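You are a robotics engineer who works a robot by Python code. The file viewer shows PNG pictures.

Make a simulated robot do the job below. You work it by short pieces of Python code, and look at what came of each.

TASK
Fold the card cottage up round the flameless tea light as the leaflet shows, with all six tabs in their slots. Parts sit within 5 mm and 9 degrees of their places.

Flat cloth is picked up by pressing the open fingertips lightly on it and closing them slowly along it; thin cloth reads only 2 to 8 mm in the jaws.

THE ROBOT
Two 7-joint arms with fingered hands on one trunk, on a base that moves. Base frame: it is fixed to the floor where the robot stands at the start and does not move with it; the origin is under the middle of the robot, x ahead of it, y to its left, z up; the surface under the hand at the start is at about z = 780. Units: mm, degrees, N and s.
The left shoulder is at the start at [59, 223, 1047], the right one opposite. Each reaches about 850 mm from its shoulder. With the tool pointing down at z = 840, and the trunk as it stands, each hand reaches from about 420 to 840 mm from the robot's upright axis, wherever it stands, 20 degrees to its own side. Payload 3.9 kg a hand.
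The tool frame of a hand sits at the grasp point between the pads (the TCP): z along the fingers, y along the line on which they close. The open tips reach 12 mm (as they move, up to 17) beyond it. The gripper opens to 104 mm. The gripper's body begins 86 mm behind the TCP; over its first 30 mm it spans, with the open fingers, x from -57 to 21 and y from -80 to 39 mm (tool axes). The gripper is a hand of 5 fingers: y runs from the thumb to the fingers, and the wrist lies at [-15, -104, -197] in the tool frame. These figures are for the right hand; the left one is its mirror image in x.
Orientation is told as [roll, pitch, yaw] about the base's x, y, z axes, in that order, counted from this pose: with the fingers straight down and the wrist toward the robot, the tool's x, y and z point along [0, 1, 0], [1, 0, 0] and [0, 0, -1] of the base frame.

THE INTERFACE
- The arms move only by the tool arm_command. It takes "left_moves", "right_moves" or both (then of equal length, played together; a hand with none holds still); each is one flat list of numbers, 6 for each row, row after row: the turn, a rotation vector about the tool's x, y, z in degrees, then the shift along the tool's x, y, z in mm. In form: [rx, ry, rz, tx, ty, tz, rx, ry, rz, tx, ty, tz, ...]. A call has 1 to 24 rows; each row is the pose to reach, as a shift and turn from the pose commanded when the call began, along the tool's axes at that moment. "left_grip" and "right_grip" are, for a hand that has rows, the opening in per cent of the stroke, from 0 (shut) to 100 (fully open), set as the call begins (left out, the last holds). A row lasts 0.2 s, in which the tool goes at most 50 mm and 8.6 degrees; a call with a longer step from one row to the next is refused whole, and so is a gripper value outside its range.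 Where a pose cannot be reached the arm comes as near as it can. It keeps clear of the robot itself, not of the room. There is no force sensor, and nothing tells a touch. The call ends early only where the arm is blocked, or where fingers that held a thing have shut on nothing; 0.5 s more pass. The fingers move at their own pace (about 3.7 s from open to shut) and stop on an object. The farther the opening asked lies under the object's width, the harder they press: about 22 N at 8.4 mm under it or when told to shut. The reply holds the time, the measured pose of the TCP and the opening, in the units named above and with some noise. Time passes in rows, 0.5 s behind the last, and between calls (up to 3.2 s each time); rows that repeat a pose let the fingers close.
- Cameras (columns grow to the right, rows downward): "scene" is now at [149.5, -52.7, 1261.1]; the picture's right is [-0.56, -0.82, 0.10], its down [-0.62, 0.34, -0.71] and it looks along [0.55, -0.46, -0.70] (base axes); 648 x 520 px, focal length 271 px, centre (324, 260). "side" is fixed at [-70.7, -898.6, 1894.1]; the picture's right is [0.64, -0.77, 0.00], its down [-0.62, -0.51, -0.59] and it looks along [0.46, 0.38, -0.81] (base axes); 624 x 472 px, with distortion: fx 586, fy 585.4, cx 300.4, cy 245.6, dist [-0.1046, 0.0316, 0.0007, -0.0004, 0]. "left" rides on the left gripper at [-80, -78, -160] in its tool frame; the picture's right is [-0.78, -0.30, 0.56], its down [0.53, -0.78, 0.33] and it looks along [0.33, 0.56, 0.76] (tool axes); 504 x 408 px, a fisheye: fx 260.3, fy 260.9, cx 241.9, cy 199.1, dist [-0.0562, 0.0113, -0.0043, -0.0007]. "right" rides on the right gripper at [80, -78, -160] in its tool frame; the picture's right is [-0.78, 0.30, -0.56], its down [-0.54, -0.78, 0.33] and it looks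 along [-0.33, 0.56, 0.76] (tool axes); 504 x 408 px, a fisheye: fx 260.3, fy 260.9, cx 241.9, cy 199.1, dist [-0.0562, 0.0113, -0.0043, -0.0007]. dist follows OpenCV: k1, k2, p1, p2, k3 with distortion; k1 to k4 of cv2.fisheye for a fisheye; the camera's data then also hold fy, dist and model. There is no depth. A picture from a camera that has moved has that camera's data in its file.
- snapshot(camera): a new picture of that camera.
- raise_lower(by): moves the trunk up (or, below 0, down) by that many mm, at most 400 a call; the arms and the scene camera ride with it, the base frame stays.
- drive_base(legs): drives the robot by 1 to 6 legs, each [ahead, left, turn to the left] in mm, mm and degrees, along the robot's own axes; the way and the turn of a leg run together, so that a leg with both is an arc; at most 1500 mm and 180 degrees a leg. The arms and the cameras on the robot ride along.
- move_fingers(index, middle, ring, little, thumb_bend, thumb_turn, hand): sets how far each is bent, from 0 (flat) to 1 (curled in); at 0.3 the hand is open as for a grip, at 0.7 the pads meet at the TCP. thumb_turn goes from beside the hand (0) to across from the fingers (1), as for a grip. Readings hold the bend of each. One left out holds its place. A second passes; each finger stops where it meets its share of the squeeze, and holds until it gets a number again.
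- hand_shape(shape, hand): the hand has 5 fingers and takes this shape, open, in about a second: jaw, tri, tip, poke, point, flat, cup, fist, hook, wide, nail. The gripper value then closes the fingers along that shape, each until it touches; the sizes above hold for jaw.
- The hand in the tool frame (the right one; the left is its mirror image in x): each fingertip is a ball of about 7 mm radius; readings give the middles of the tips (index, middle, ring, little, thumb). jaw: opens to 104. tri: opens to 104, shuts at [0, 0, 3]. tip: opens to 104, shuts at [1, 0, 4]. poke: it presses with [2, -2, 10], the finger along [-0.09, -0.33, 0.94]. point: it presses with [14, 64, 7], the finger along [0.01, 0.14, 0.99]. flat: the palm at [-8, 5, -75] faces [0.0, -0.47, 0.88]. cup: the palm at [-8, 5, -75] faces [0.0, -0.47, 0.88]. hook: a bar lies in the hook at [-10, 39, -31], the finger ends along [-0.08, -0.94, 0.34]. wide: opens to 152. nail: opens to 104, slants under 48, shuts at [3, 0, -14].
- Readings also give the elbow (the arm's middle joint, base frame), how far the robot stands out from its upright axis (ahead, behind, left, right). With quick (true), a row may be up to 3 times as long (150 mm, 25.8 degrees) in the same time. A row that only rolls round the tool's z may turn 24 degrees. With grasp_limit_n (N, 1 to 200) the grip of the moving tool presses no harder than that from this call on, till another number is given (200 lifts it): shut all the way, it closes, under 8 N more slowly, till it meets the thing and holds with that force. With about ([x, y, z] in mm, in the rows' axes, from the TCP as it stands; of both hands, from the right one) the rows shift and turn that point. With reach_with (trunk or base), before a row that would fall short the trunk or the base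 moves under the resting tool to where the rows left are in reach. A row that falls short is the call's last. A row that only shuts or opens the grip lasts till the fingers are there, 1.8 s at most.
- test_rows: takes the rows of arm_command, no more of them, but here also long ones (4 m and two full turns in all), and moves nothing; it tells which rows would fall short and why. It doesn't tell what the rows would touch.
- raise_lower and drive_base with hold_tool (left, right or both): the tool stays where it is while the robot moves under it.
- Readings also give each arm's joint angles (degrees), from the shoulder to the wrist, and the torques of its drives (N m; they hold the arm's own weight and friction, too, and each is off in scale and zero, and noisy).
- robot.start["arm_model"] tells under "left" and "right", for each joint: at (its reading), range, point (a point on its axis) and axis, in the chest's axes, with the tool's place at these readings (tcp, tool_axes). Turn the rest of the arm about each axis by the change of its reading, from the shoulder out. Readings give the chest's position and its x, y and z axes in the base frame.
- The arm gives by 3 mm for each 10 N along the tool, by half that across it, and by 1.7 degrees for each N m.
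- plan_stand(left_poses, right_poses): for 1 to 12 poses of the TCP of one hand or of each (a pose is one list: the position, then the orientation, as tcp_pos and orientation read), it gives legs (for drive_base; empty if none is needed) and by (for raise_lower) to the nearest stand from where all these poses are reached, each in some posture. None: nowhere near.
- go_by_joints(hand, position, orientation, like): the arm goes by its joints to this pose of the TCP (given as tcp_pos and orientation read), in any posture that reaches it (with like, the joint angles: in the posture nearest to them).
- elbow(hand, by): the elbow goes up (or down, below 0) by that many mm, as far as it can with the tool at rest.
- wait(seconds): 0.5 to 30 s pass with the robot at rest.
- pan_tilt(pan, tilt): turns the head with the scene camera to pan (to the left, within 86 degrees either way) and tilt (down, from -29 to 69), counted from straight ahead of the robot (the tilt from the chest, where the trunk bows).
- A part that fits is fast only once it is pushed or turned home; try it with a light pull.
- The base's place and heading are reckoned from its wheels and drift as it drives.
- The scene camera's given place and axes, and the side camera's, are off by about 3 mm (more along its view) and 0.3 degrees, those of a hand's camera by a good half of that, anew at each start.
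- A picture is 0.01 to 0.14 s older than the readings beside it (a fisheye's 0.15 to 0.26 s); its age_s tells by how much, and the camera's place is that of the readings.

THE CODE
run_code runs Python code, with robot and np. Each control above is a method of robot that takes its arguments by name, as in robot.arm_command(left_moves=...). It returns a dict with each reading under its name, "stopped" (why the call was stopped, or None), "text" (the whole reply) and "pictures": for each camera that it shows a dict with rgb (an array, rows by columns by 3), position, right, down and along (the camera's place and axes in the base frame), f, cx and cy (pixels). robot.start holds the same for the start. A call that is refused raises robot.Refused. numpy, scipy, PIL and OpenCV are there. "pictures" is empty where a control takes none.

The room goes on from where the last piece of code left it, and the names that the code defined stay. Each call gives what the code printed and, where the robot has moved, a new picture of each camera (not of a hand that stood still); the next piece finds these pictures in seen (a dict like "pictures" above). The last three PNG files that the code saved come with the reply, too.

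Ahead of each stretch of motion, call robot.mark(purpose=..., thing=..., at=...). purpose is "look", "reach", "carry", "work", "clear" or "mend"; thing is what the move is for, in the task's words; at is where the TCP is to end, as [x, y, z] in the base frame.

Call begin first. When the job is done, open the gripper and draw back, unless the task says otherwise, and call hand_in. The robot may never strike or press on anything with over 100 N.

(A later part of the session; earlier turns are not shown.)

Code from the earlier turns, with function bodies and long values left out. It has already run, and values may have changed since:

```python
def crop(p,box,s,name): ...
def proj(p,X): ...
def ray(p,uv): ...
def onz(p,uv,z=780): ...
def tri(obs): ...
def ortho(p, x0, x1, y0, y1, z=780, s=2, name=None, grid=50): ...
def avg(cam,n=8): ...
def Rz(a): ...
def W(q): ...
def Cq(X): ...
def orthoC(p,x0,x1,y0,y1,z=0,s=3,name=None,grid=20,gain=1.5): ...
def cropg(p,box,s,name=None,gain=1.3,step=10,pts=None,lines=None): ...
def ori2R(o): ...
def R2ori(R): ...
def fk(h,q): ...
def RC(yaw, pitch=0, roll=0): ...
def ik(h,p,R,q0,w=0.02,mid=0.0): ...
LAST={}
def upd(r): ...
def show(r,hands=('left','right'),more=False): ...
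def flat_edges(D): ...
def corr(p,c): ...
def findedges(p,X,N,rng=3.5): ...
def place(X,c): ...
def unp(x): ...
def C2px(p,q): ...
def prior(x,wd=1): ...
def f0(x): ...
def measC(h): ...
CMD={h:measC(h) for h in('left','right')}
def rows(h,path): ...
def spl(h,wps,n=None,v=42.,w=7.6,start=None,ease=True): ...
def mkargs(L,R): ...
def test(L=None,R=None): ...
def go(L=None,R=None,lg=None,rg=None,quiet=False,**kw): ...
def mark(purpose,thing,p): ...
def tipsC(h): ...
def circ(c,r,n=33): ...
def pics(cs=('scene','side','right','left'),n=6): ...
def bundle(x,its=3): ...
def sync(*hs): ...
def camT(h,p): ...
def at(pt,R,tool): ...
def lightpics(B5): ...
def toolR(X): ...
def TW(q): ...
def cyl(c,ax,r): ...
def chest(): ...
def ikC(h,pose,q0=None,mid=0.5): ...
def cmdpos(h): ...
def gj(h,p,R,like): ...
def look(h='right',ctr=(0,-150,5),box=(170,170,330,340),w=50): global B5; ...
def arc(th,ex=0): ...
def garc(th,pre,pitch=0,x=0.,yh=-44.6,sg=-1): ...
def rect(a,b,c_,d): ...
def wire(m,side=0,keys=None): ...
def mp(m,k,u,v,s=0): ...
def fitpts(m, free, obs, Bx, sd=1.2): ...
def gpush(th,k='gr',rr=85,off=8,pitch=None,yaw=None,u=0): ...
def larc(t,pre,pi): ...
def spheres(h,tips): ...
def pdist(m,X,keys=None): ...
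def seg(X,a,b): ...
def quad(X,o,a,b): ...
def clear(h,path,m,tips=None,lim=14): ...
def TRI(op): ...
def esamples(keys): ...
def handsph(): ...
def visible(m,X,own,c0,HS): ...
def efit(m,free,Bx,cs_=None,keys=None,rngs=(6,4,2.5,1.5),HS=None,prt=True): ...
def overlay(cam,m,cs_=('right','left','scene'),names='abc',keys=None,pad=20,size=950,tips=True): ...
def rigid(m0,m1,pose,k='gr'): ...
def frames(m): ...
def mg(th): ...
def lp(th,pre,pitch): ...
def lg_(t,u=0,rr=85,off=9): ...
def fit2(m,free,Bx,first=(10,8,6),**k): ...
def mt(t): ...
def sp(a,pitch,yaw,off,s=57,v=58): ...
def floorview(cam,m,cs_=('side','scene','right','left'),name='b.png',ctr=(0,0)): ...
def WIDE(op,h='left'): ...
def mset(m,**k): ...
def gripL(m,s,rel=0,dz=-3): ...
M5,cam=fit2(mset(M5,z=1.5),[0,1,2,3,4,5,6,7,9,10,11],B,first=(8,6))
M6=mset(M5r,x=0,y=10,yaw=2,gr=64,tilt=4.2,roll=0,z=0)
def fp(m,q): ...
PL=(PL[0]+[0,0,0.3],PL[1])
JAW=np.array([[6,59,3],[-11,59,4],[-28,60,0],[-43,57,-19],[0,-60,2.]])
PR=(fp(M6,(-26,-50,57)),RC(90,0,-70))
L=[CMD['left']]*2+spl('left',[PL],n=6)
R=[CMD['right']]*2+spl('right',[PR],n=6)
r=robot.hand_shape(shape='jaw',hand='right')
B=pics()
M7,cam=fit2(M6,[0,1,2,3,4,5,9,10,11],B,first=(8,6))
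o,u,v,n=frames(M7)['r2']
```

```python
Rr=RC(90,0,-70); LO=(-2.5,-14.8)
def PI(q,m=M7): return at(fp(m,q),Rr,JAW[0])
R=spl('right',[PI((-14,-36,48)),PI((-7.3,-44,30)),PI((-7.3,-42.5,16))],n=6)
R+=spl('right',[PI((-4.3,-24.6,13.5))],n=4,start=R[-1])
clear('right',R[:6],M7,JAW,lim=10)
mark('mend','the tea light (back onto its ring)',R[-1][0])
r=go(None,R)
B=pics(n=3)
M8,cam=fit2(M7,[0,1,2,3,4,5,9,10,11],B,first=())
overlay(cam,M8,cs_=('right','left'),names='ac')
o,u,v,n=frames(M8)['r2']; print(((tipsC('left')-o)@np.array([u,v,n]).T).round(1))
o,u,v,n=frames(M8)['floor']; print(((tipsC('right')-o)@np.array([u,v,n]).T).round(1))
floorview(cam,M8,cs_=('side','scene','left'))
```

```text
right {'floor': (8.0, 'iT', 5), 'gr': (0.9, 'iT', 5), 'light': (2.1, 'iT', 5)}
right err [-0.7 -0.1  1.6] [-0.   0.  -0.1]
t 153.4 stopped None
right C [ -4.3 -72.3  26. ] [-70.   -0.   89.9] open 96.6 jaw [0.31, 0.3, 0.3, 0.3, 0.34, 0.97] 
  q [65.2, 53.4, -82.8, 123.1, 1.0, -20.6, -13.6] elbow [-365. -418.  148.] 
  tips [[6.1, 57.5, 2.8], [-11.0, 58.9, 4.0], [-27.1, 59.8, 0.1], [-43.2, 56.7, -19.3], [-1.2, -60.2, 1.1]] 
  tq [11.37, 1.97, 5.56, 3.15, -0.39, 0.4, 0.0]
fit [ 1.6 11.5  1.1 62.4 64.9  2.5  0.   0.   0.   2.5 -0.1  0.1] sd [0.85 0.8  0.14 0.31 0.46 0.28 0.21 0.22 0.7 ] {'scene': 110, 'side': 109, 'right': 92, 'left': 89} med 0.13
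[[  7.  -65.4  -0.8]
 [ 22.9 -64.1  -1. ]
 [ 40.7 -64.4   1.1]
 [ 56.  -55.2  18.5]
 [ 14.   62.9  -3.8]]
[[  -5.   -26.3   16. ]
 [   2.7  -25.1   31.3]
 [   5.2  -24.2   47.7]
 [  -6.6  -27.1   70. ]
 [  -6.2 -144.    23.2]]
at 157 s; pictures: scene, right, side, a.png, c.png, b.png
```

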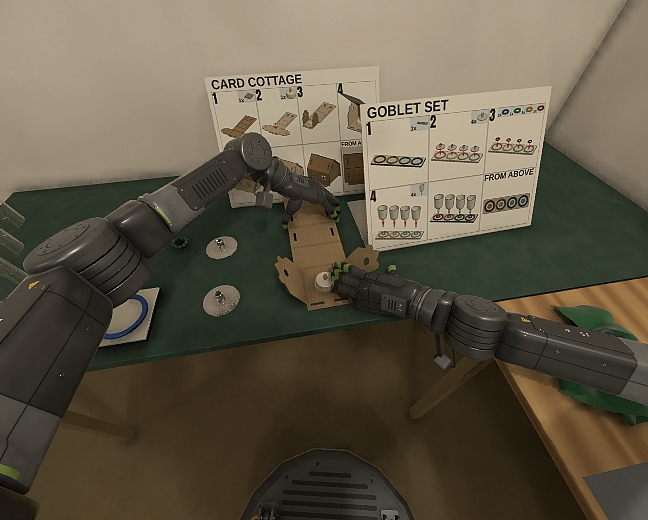

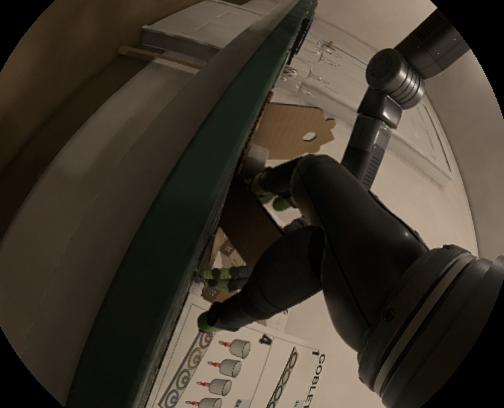

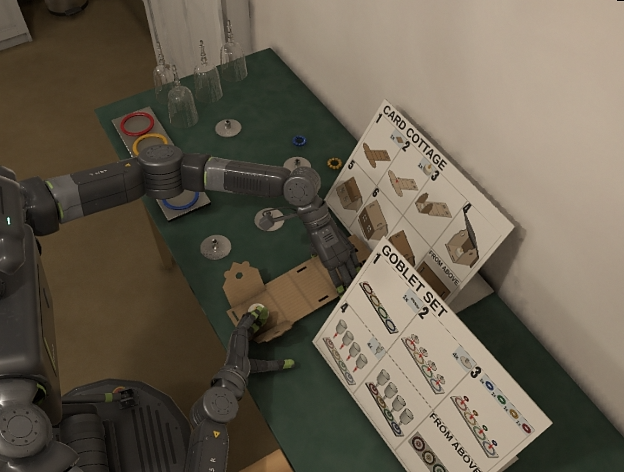

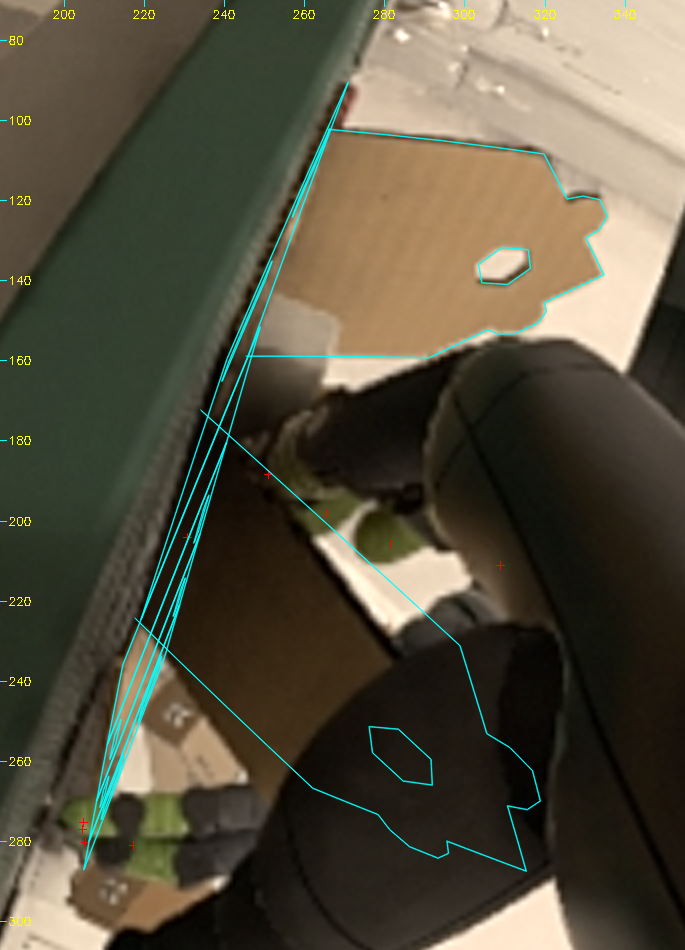

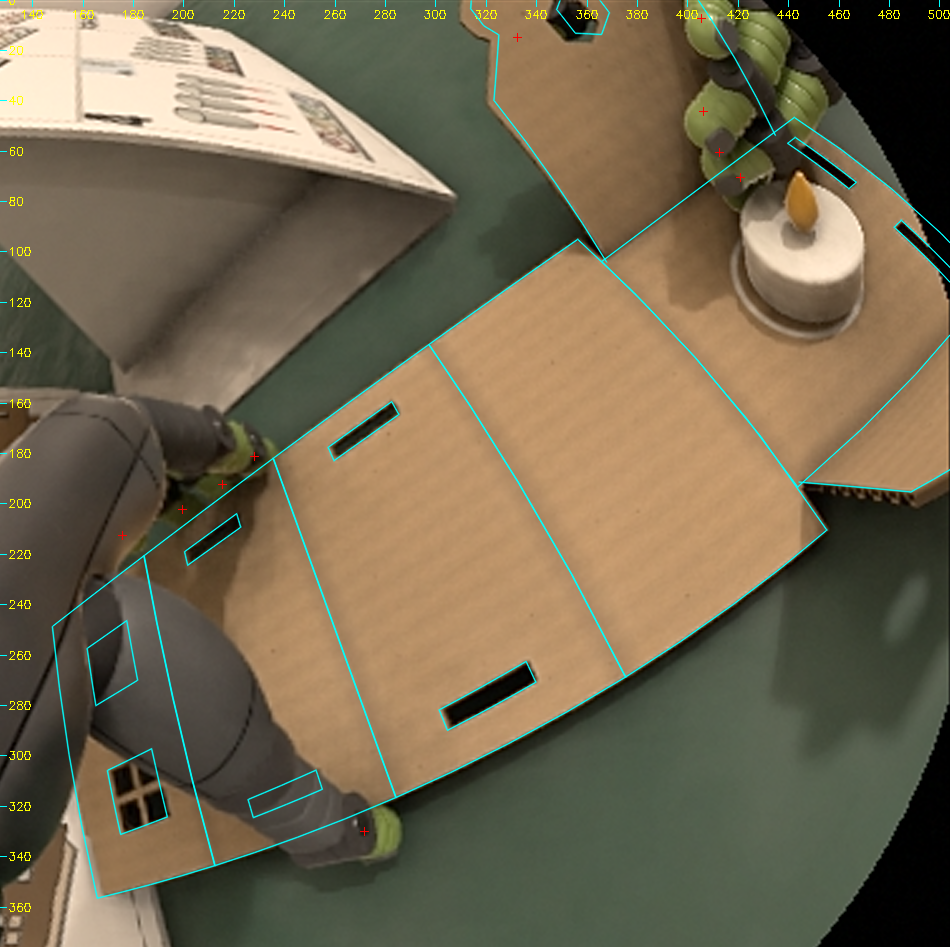

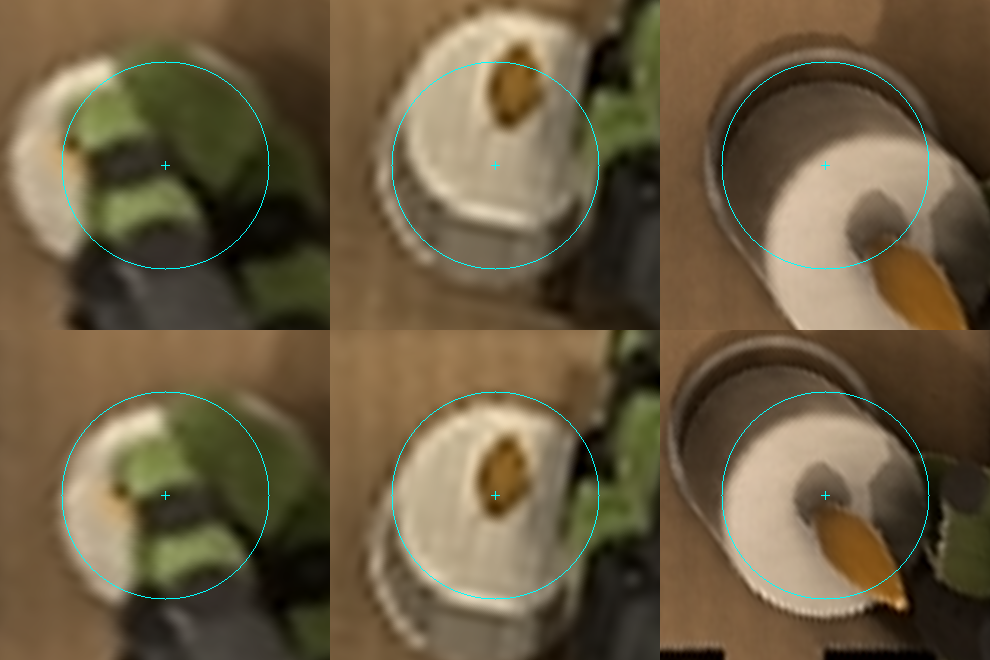

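```python
B=pics()
M8,cam=fit2(mset(M8,gr=54),[0,1,2,3,4,5,9,10,11],B,first=(8,6))
overlay(cam,M8,cs_=('right','side','scene'),keys=['floor','gl','gr'],pad=30)
```

```text
fit [ 1.1 12.1  1.1 62.3 52.7  2.4  0.   0.   0.   2.5 -0.2 -0.1] sd [0.77 0.87 0.17 0.3  0.38 0.24 0.19 0.19 0.76] {'scene': 130, 'side': 112, 'right': 95, 'left': 103} med 0.16
at 165 s; pictures: a.png, b.png, c.png
```

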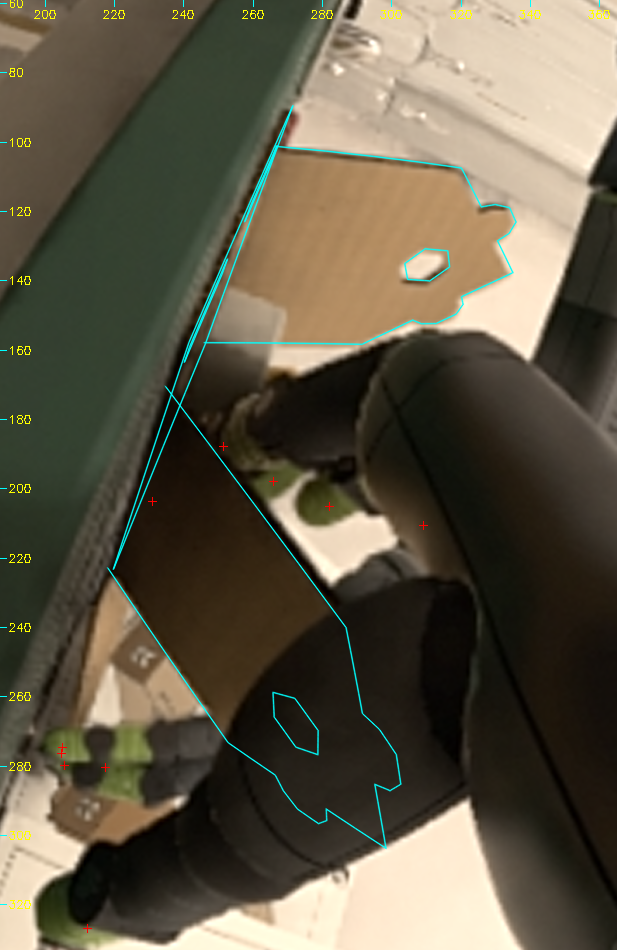

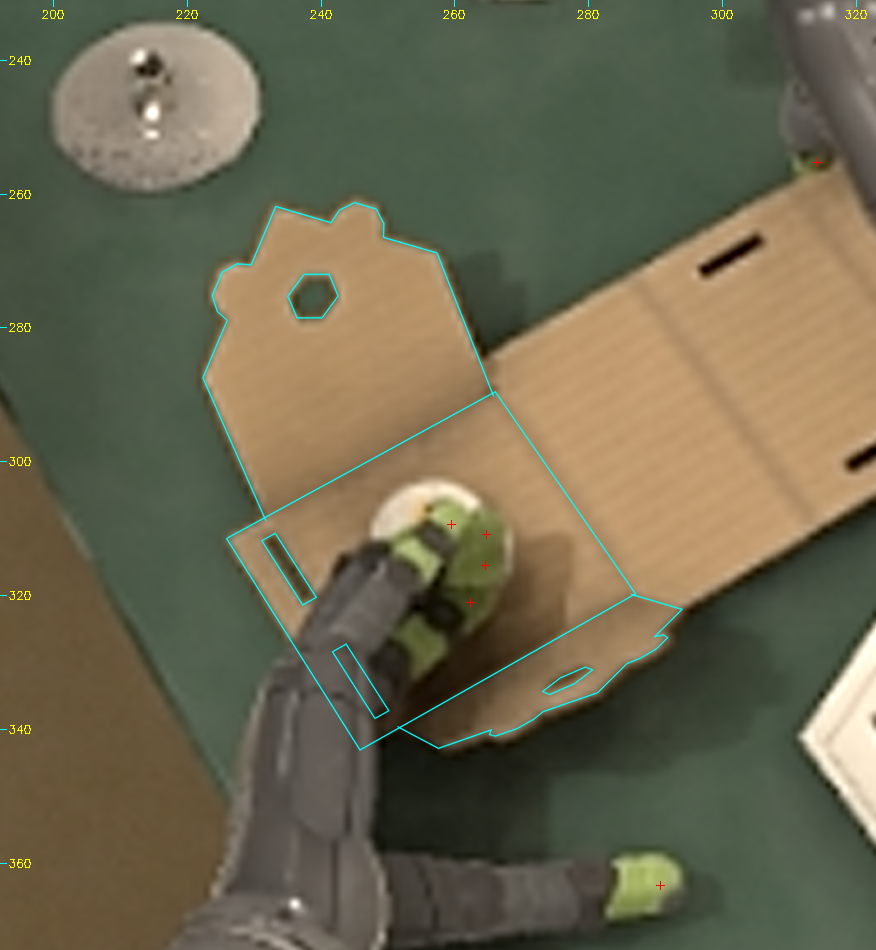

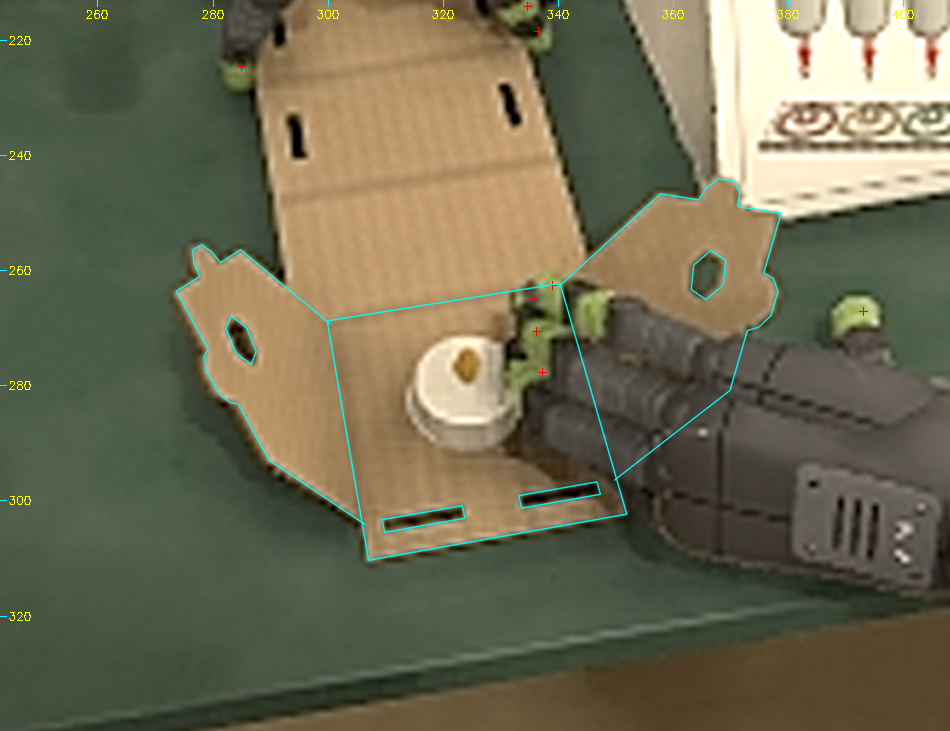

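```python
LO=(-3.3,0)
MF=mset(M8,tilt=0,roll=0,z=0)
def LP(a,m=MF): return rigid(M8,mset(m,a1=a),PL8,'r2')
PL8=(measC('left')[0]*.5+CMD['left'][0]*.5,CMD['left'][1])
PIN=at(fp(MF,(-7,-31,4.5)),Rr,JAW[0])
L=[LP(a) for a in(6.5,8,10,13,17,23,29,35,40,44,45)]
R=spl('right',[at(fp(M8,(-6,-30,11)),Rr,JAW[0]),PIN],n=4); R+= [PIN]*(len(L)-len(R))
clear('left',L,[mset(MF,a1=a) for a in(6.5,8,10,13,17,23,29,35,40,44,45)],lim=25)
mark('work','the back wall of the card cottage (fold up)',L[-1][0])
r=go(L,R)
B=pics(n=3)
M9,cam=fit2(mset(MF,a1=45),[0,1,2,3,4,5,6,7,8,9,10],B)
overlay(cam,M9,cs_=('side','left','scene'))
o,u,v,n=frames(M9)['r2']; print(((tipsC('left')-o)@np.array([u,v,n]).T).round(1))
```

```text
left {'r1': (2.7, 'iT', 10), 'r2': (-3.1, 't1.0', 0), 'front': (11.5, 'lT', 10), 'table': (4.5, 't1.0', 0)}
left err [-0.3  0.2  1.1] [0.  0.2 0.1]
right err [ 0.2 -0.3  2.3] [ 0.6 -0.2 -0.1]
t 167.7 stopped None
left C [144.7  13.4  98. ] [ 45.6  -1.5 -90.7] open 114.0 wide [0.28, 0.29, 0.29, 0.34, 0.11, 0.97] 
  q [89.8, 35.8, -80.8, 100.5, 49.0, -46.2, -17.2] elbow [-77. 411. 221.] 
  tips [[-6.1, 63.4, 0.8], [9.8, 62.6, 2.8], [28.1, 62.4, -0.7], [43.1, 53.8, -18.2], [0.3, -64.9, -1.7]] 
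  tq [17.21, 0.3, 9.34, 1.89, -0.53, 1.34, 0.05]
right C [ -5.8 -78.3  14.5] [-70.2  -0.6  89.9] open 97.7 jaw [0.3, 0.3, 0.3, 0.3, 0.34, 0.97] 
  q [61.8, 54.1, -80.9, 121.8, -1.5, -18.0, -12.9] elbow [-371. -417.  142.] 
  tips [[4.9, 59.2, 3.0], [-11.0, 58.9, 4.0], [-27.1, 59.8, 0.1], [-43.2, 56.7, -19.3], [-1.2, -60.2, 1.1]] 
  tq [7.54, 2.89, 3.19, 2.89, -0.02, 0.25, 0.03]
fit [ 2.3 10.7  1.1 62.5 52.8 41.7  5.7 -0.2 -1.6  0.4  0.1  0. ] sd [0.91 0.92 0.18 0.15 0.29 0.43 0.86 1.32 1.93 0.21 0.16] {'scene': 117, 'side': 119, 'right': 59, 'left': 91} med 0.16
[[  7.6 -63.3  -0.1]
 [ 23.4 -62.6  -2.7]
 [ 41.8 -62.3   0.1]
 [ 57.4 -53.   16.7]
 [ 14.1  65.   -3.2]]
at 171 s; pictures: scene, right, left, side, a.png, b.png, c.png
```

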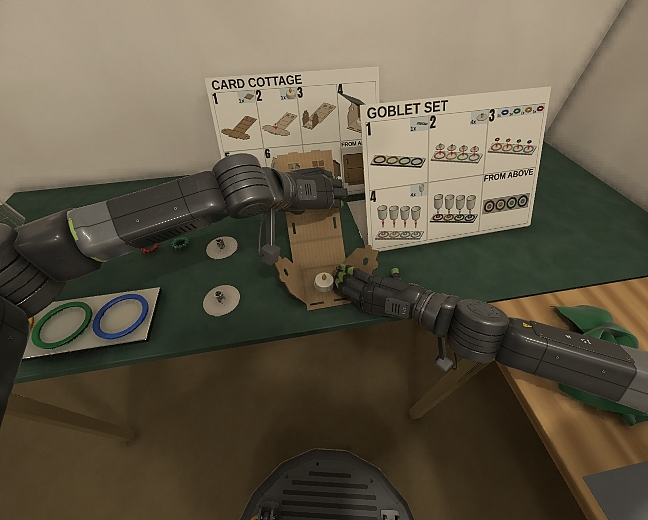

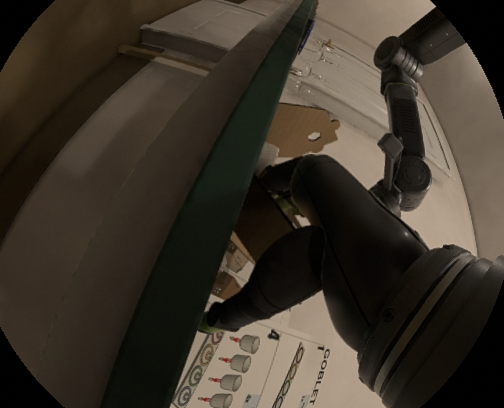

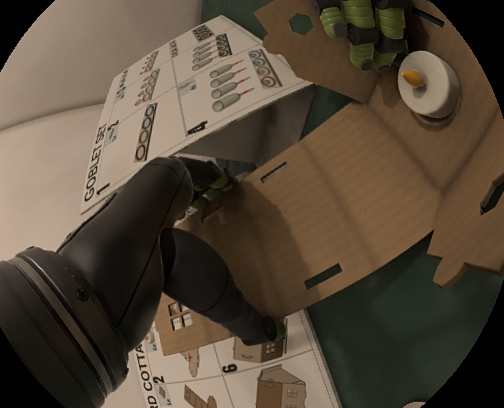

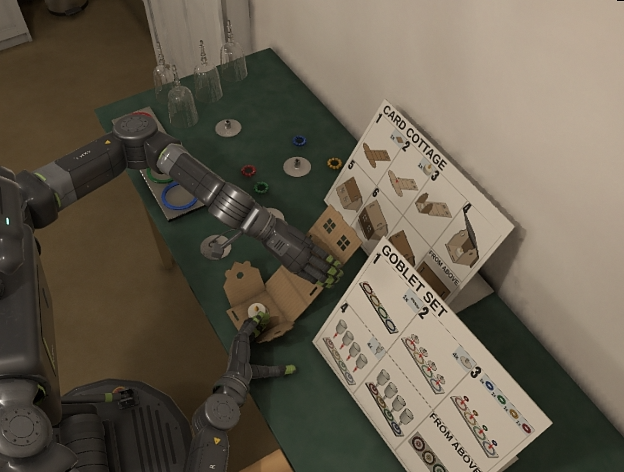

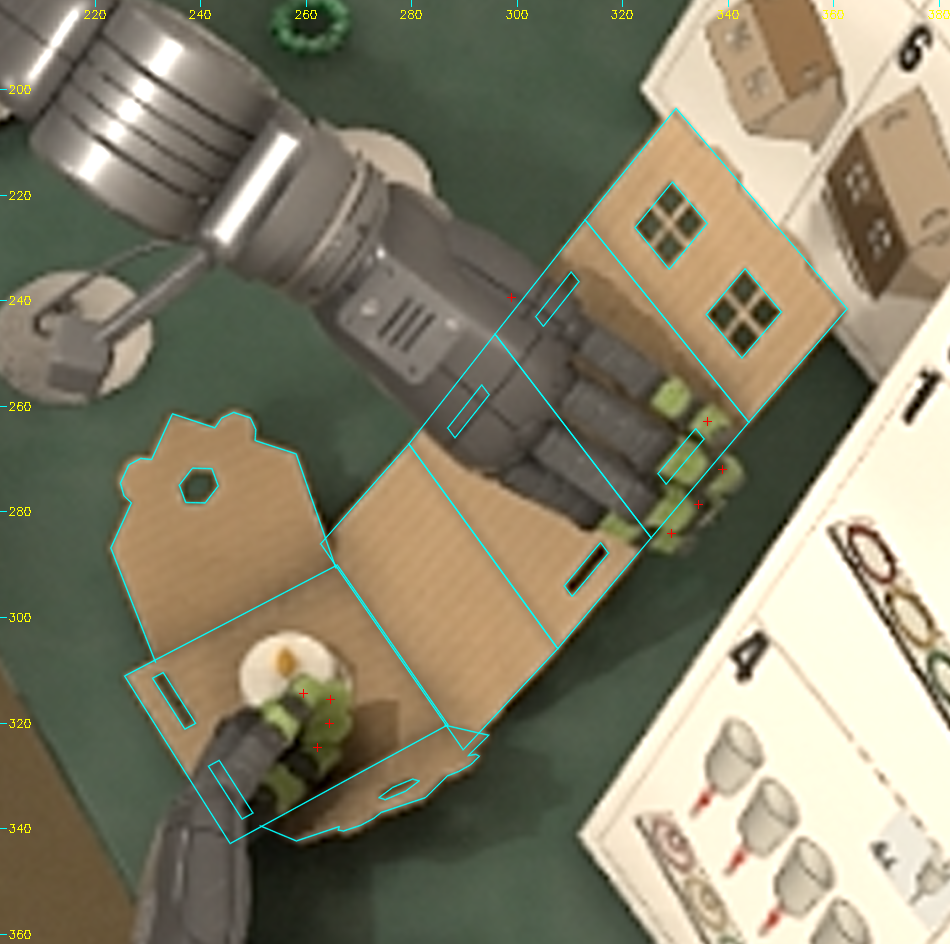

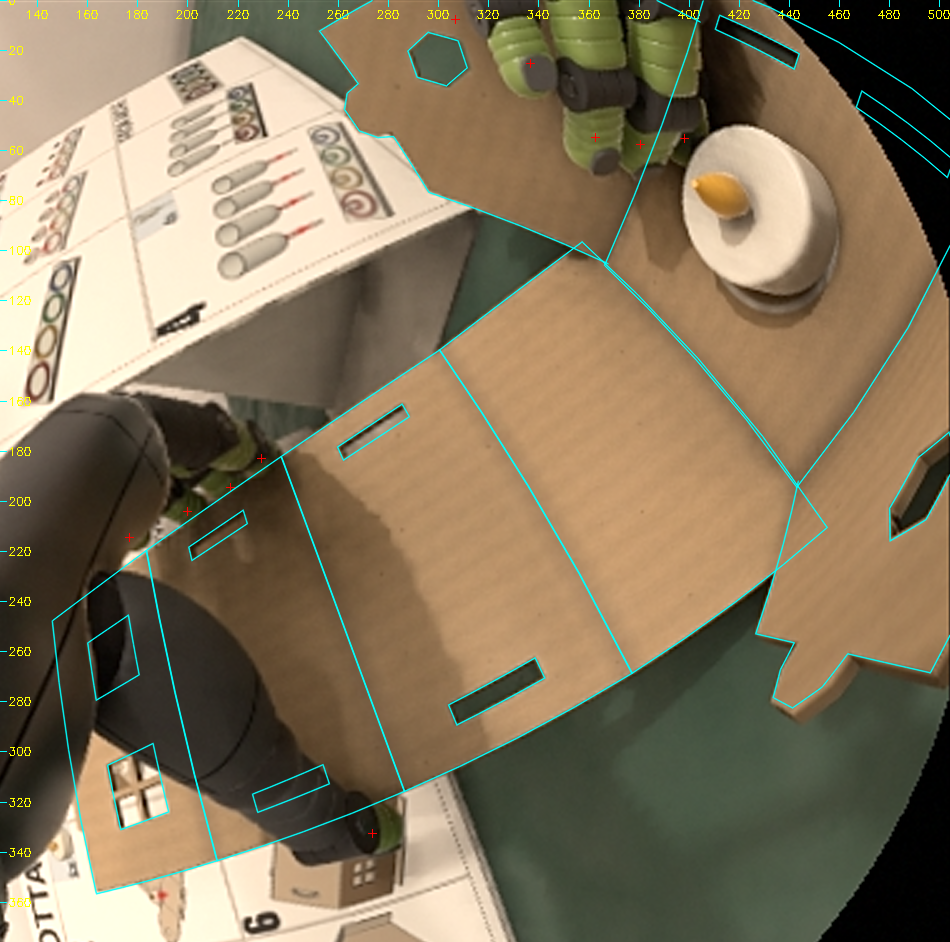

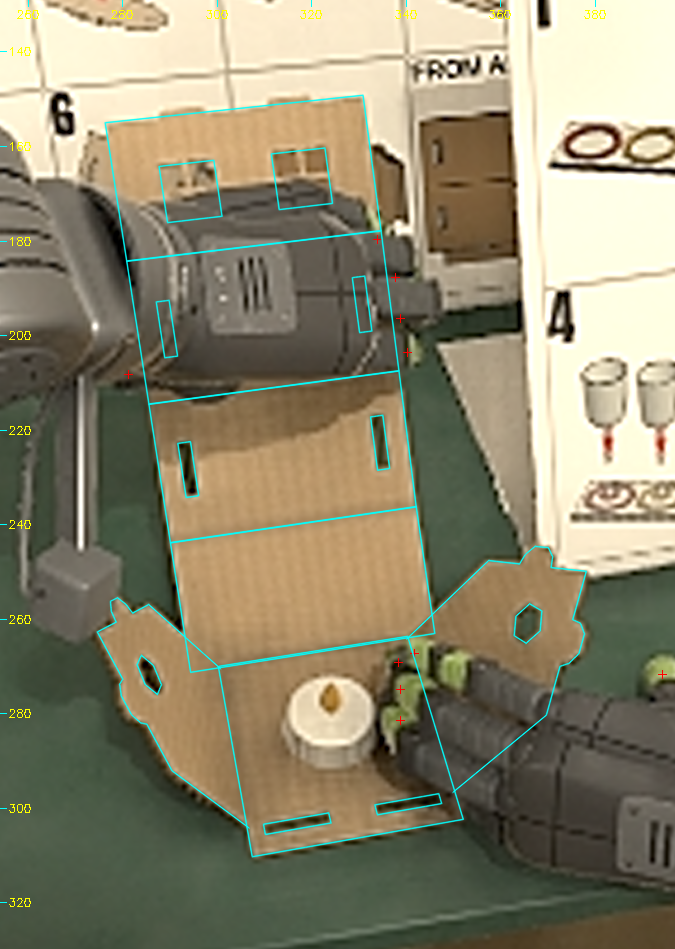

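```python
def hh(PLs,PRs,tl=None,tr=None):
    a,ra,na=spheres('left',LAST['left_fingertips'] if tl is None else tl); b,rb,nb=spheres('right',LAST['right_fingertips'] if tr is None else tr); best=(1e9,)
    for i,(pl,pr) in enumerate(zip(PLs,PRs)):
        D=np.linalg.norm((pl[0]+a@pl[1].T)[:,None]-(pr[0]+b@pr[1].T)[None],axis=2)-ra[:,None]-rb[None]; j,k=np.unravel_index(D.argmin(),D.shape)
        if D.min()<best[0]: best=(round(float(D.min()),1),na[j],nb[k],i)
    print('hands',best)
PL9=(measC('left')[0]*.5+CMD['left'][0]*.5,CMD['left'][1]); M9c=mset(M9,a3=0,a4=0)
def LP(a1,a2): return rigid(M9c,mset(M9c,a1=a1,a2=a2,tilt=0),PL9,'r2')
for a1,a2 in[(65,12),(68,16),(70,22),(72,28)]:
    P=LP(a1,a2); print(a1,a2,P[0].round(1),ikC('left',P)[0].round()); clear('left',[P],mset(M9c,a1=a1,a2=a2),lim=30); hh([P],[CMD['right']])
```

```text
65 12 [ 92.   12.1 130. ] [ 76.  37. -77. 121.   2. -57.  -8.]
left {'gl': (25.9, 'cam', 0), 'r1': (0.5, 'iT', 0), 'r2': (-3.3, 'rT', 0), 'front': (8.4, 'lT', 0)}
hands (61.8, 'iM', 'lD', 0)
68 16 [ 79.9  11.9 133.2] [ 72.  37. -78. 123.  -9. -58.  -8.]
left {'gl': (23.2, 'cam', 0), 'r1': (0.5, 'iT', 0), 'r2': (-3.3, 'rT', 0), 'front': (8.5, 'lT', 0)}
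hands (50.8, 'iM', 'lD', 0)
70 22 [ 67.2  11.6 134.7] [ 68.  36. -79. 124. -22. -59.  -8.]
left {'gl': (21.0, 'cam', 0), 'r1': (0.4, 'iT', 0), 'r2': (-3.3, 'rT', 0), 'front': (8.7, 'lT', 0), 'table': (27.4, 'cam', 0)}
hands (38.4, 'iM', 'lD', 0)
72 28 [ 54.5  11.4 134.6] [ 65.  36. -82. 124. -35. -59.  -7.]
left {'gl': (23.6, 'cam', 0), 'r1': (0.4, 'iT', 0), 'r2': (-3.3, 'rT', 0), 'front': (8.8, 'lT', 0), 'table': (6.3, 'cam', 0)}
hands (26.1, 'iM', 'lD', 0)
at 171 s; pictures: none, as the robot has not moved
```

```python
L=[LP(*a) for a in[(45,6),(50,8),(55,10),(60,12),(64,15),(67,17),(68,18)]]
mark('work','the back wall of the card cottage (fold up)',L[-1][0])
r=go(L,quiet=True)
B=pics(n=2)
M10,cam=fit2(mset(M9c,a1=68,a2=18),[0,1,2,5,6,7,8,9],B)
mark('clear','the card cottage (let go of the strip)',L[-1][0])
r=go([L[-1]],lg=90)
B=pics(n=3)
p=B['side']; cropg(p,(200,140,420,380),4,'a.png',step=20,gain=1.5)
```

```text
left err [-1.4 -2.   2. ] [-0.  -0.  -0.2]
fit [ 0.9  9.1  0.3 62.5 52.8 74.1  7.6 -0.3  1.3 -0.1  0.1  0. ] sd [0.72 0.79 0.17 0.57 1.44 1.6  1.41 0.24] {'scene': 103, 'side': 98, 'right': 38, 'left': 50} med 0.15
left err [-0.8 -0.7  1.8] [-0.2 -0.  -0.2]
t 177.5 stopped None
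left C [ 76.4  11.1 135.3] [ 83.9  -0.2 -91.6] open 137.7 wide [0.2, 0.21, 0.19, 0.11, 0.0, 1.0] 
  q [75.5, 37.1, -82.8, 123.5, -12.4, -59.0, -3.8] elbow [-96. 428. 158.] 
  tips [[-7.6, 75.6, -8.1], [10.2, 75.4, -6.8], [27.6, 75.9, -9.7], [43.4, 70.5, -29.0], [0.0, -76.6, -7.9]] 
  tq [13.24, 1.74, 7.3, 3.69, -0.87, 0.31, 0.18]
at 181 s; pictures: scene, left, side, a.png
```

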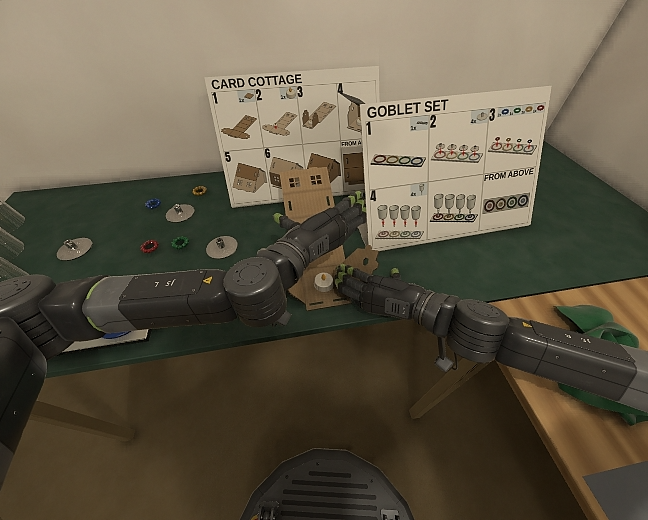

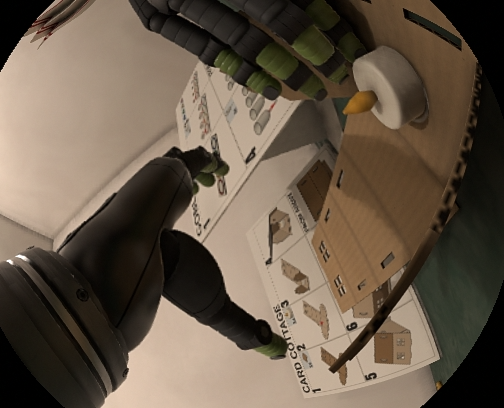

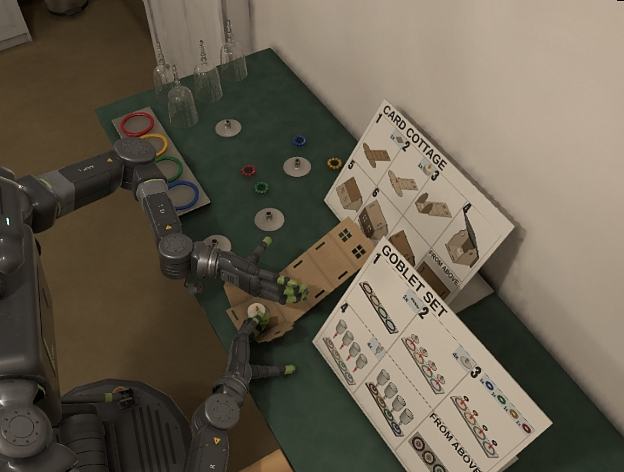

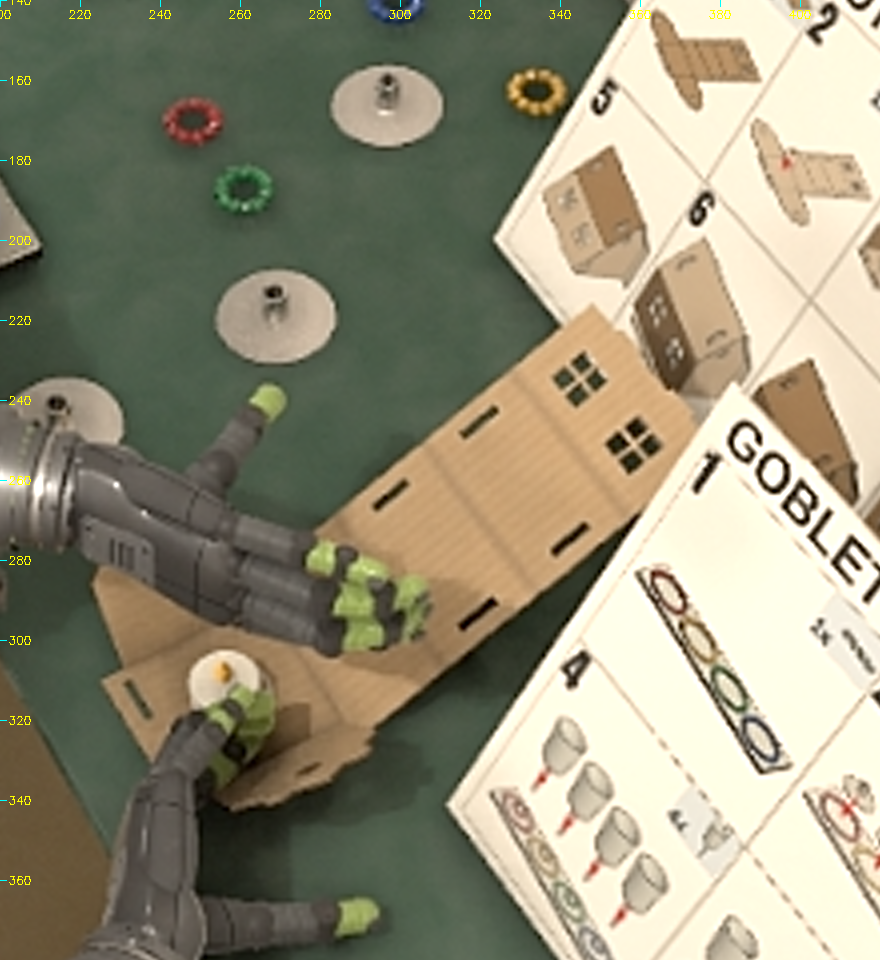

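```python
B=pics(n=4)
for a in(20,25,30): print(a,proj(B['side'],W(mp(mset(M10,a1=a,a2=0,a3=0,a4=0),'front',60.4,58))).round(1))
print('seen',200+593/4,140+305/4)
M11,cam=fit2(mset(M10,a1=23,a2=0,a3=0,a4=0),[0,1,2,3,4,5,6,7,8,9],B)
overlay(cam,M11,cs_=('side','left'))
```

```text
20 [354.  222.6]
25 [351.6 218.4]
30 [348.4 214.7]
seen 348.25 216.25
fit [-5.  10.5  0.9 62.7 50.6 20.7  4.8  0.8 -5.8  0.4  0.1  0. ] sd [0.78 0.89 0.18 0.21 0.35 0.56 0.83 0.85 1.02 0.24] {'scene': 92, 'side': 138, 'right': 76, 'left': 107} med 0.17
at 187 s; pictures: a.png, b.png
```

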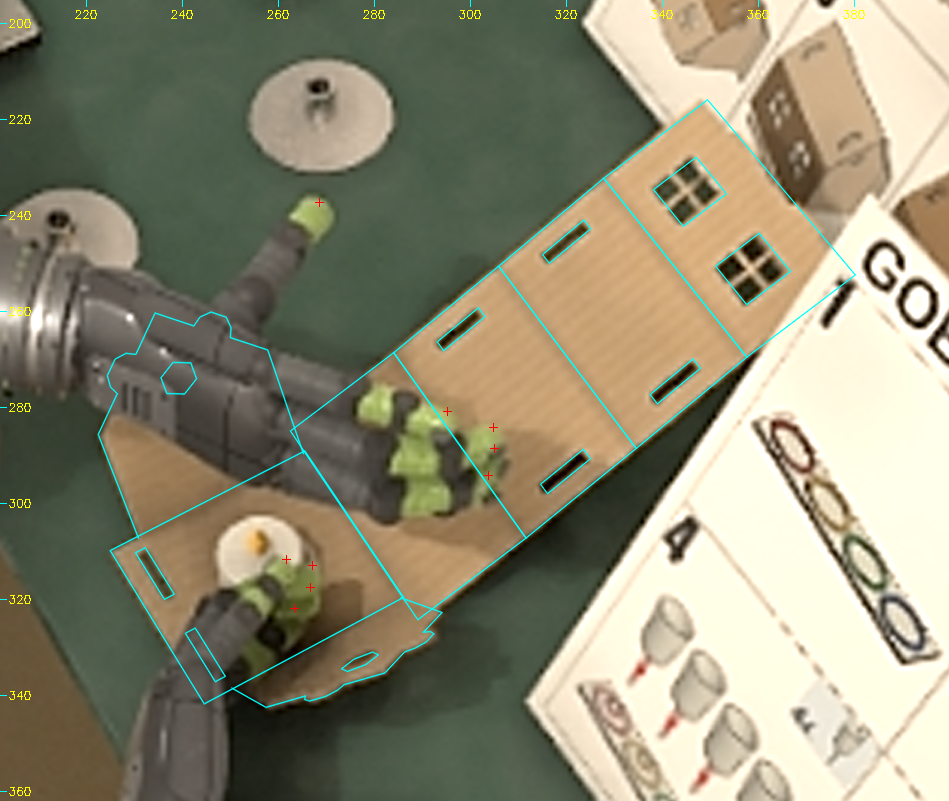

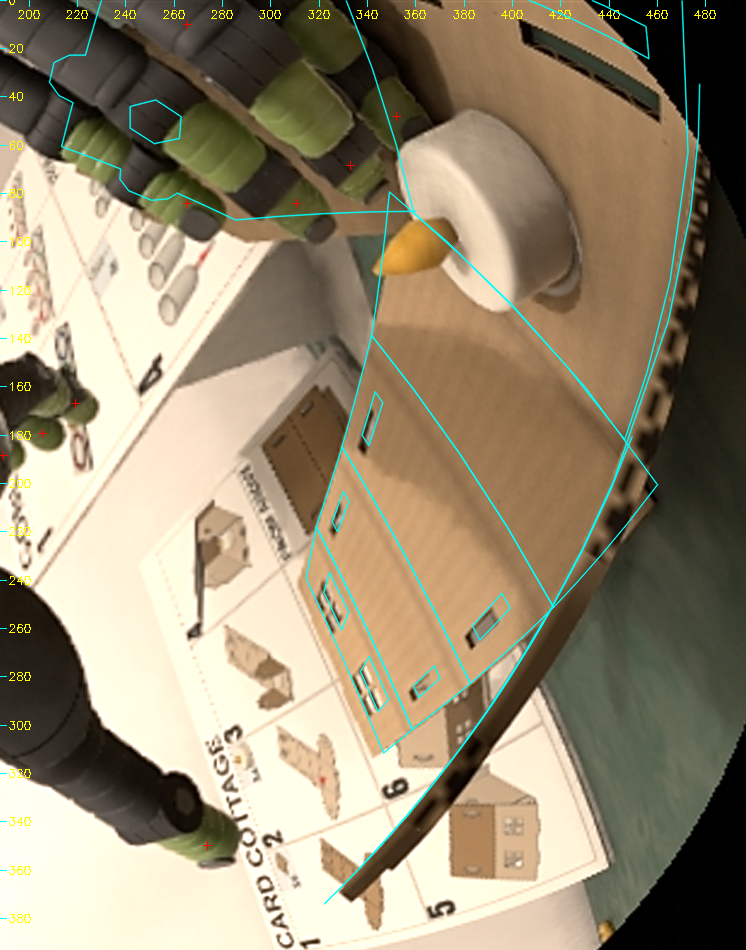

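```python
M11,cam=fit2(mset(M11,x=-3,a1=24,a2=0,a3=0,a4=0,tilt=0,roll=0,gr=52.7),[0,1,2,4,5],B,cs_=['side','scene','left'],keys=['floor','gr','back','r1','r2','front'])
M11,cam=fit2(M11,[0,1,2,4,5,6,7,8],B,first=(),cs_=['side','scene','left'],keys=['floor','gr','back','r1','r2','front'])
overlay(cam,M11,cs_=('left',)); floorview(cam,M11,cs_=('side','scene','left'))
mark('reach','the roof strip of the card cottage (from beneath)',np.array([175,130,0.]))
r=robot.hand_shape(shape='flat',hand='left'); show(r)
```

```text
fit [ 0.9 12.6  0.9 62.7 51.9 26.2  0.   0.   0.   0.   0.   0. ] sd [0.85 0.92 0.18 0.32 0.23] {'side': 123, 'scene': 99, 'left': 103} med 0.14
fit [ 1.  12.7  0.9 62.7 51.9 26.4 -0.4  0.2  0.   0.   0.   0. ] sd [0.9  0.93 0.18 0.33 0.85 1.25 0.99 1.  ] {'side': 125, 'scene': 99, 'left': 103} med 0.15
t 188.0 stopped None
left C [ 76.4  11.1 135.3] [ 83.9  -0.2 -91.6] open 95.9 flat [0.01, 0.02, 0.01, 0.0, 0.34, 0.21] 
  q [75.5, 37.0, -82.7, 123.5, -12.4, -59.1, -3.8] elbow [-96. 428. 158.] 
  tips [[-11.5, 95.2, -24.1], [11.0, 102.3, -17.0], [33.1, 96.7, -23.1], [53.8, 75.1, -35.3], [-52.4, 48.9, -45.1]] 
  tq [12.63, 0.96, 6.99, 3.64, -0.84, 0.43, 0.15]
right C [ -5.8 -78.3  14.7] [-70.2  -0.5  89.9] open 97.7 jaw [0.28, 0.3, 0.3, 0.3, 0.34, 0.97] 
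  q [62.0, 54.1, -81.0, 121.8, -1.3, -18.3, -13.0] elbow [-370. -421.  142.] 
  tips [[5.9, 60.6, 1.6], [-11.0, 58.9, 4.0], [-27.1, 59.8, 0.1], [-43.2, 56.7, -19.3], [-1.2, -60.2, 1.1]] 
  tq [8.55, 2.82, 3.3, 2.72, -0.06, 0.16, -0.03]
at 188 s; pictures: scene, left, side, a.png, b.png
```

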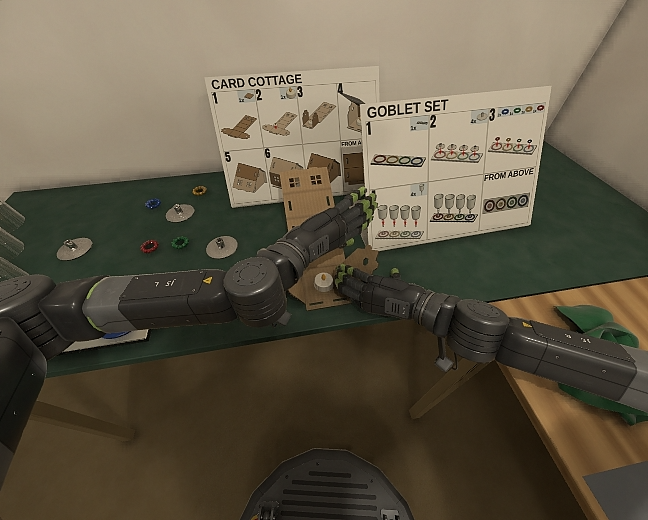

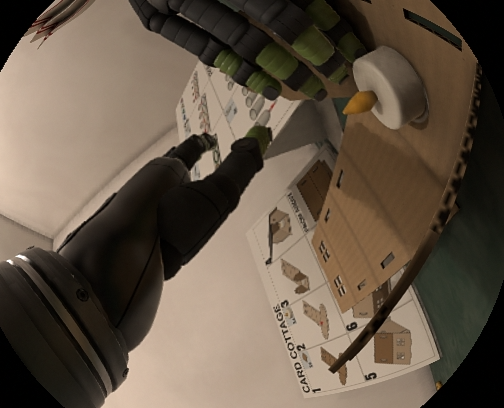

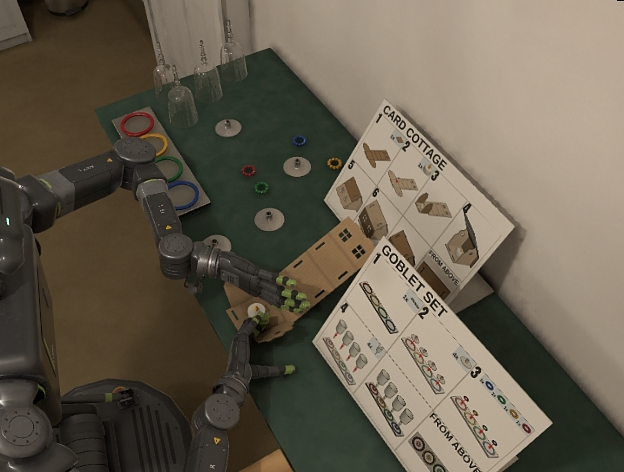

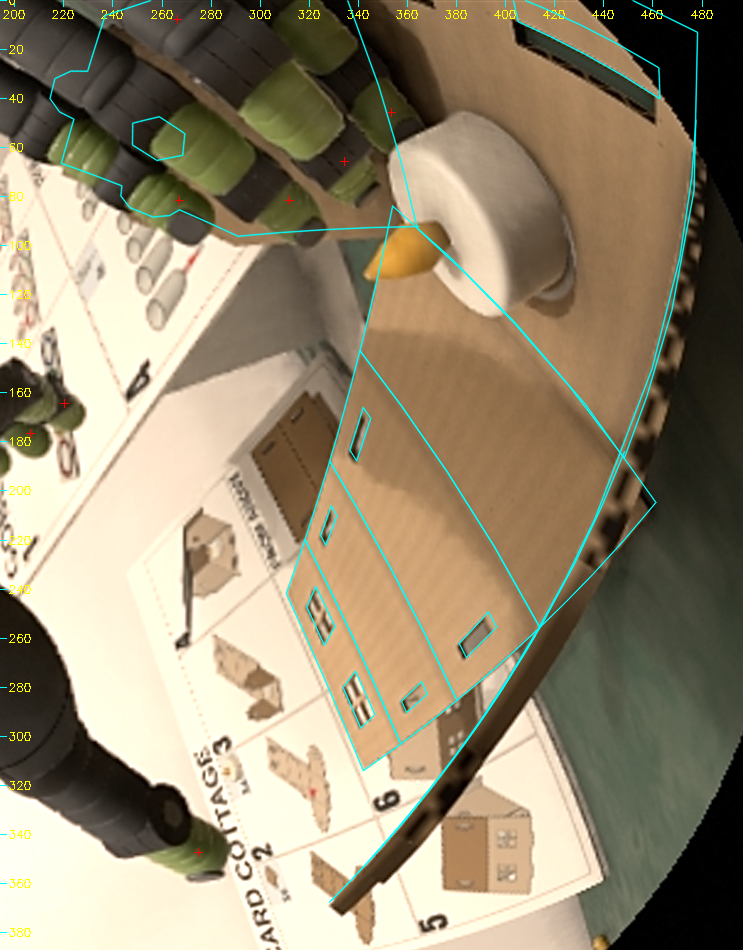

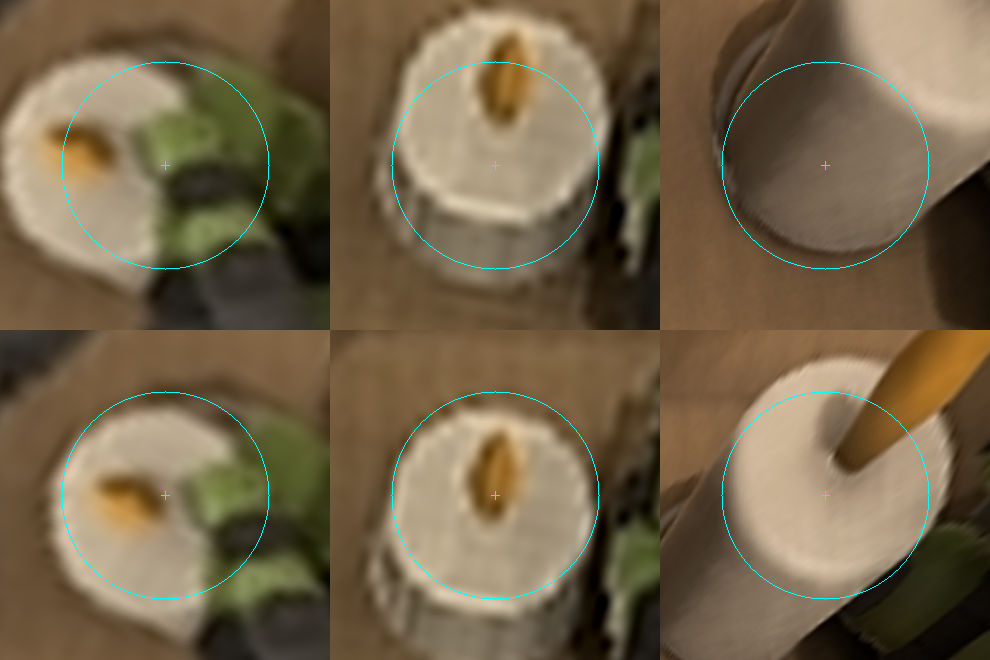

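```python
M11=mset(M11,x=1.5,y=11.2,yaw=1,a1=26,a2=0,a3=0,a4=0)
FI=np.array([-11.5,95.2,-24.1]); RL=RC(-97,-24,0)
def LF(a1,a2,s=52,v=24,m=None,R=None,d=8):
    mm=mset(M11 if m is None else m,a1=a1,a2=a2); o,u,vv,n=frames(mm)['r1']; return at(o+s*u+v*vv-d*n,RL if R is None else R,FI)
wps=[at((85,20,135),RC(-93,-8,55),FI),at((140,100,90),RC(-96,-18,18),FI),at((156,98,42),RL,FI),at((156,38,36),RL,FI)]
L1=spl('left',wps,n=17)
clear('left',L1,M11,lim=25); hh(L1,[CMD['right']]*len(L1)); test(L1)
angs=[(26,0),(34,1),(45,3),(56,6),(65,11),(72,18),(78,26),(82,34),(84,42),(85,48),(85,50)]
L2=[LF(*a) for a in angs]
clear('left',L2,[mset(M11,a1=a,a2=b) for a,b in angs],lim=25); hh(L2,[CMD['right']]*len(L2))
clear('right',[CMD['right']]*len(L2),[mset(M11,a1=a,a2=b) for a,b in angs],lim=25)
q=None
for P in L1[::4]+L2[::3]: q,e,_=ikC('left',P,q); print(q.round(),round(e,1))
```

```text
left {'back': (23.7, 't1.0', 16), 'r1': (-6.5, 'im', 16), 'r2': (-6.8, 'im', 16), 'front': (11.2, 'lP', 16), 'table': (8.8, 't0.8', 16), 'foot': (0.9, 't0.2', 13)}
hands (31.9, 't1.0', 'lT', 0)
every row is in reach
left fingertips at the last pose, as now bent (base frame): [[515.0, -456.0, 818.0], [530.0, -477.0, 816.0], [555.0, -478.0, 817.0], [585.0, -465.0, 816.0], [509.0, -402.0, 821.0]]
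left {'gl': (-1.8, 't0.8', 8), 'back': (22.5, 't1.0', 0), 'r1': (-8.9, 'iD', 1), 'r2': (-8.0, 'im', 2), 'front': (4.4, 'lm', 0), 'table': (15.9, 't0.8', 0), 'foot': (23.5, 'palm', 0)}
hands (60.8, 'iT', 'lD', 10)
right {'floor': (-2.9, 'iT', 10), 'gr': (9.3, 'iT', 10), 'table': (-0.9, 'iT', 10), 'flame': (14.3, 'mD', 10), 'light': (2.0, 'mD', 10)}
[ 76.  40. -81. 124.  -7. -56.  -4.] 0.0
[ 86.  58. -81. 119.  35. -34. -10.] 0.0
[ 70.  56. -57.  95. 100. -44. -66.] 0.0
[ 70.  40. -50.  57. 116. -73. -85.] 0.0
[ 74.  24. -50.  35. 115. -80. -89.] 0.0
[ 73.  26. -48.  41. 114. -79. -85.] 0.0
[ 69.  35. -46.  64. 113. -75. -71.] 0.0
[ 63.  42. -44.  84. 112. -70. -60.] 0.0
[ 59.  45. -43.  92. 111. -67. -57.] 0.0
at 190 s; pictures: scene, side
```

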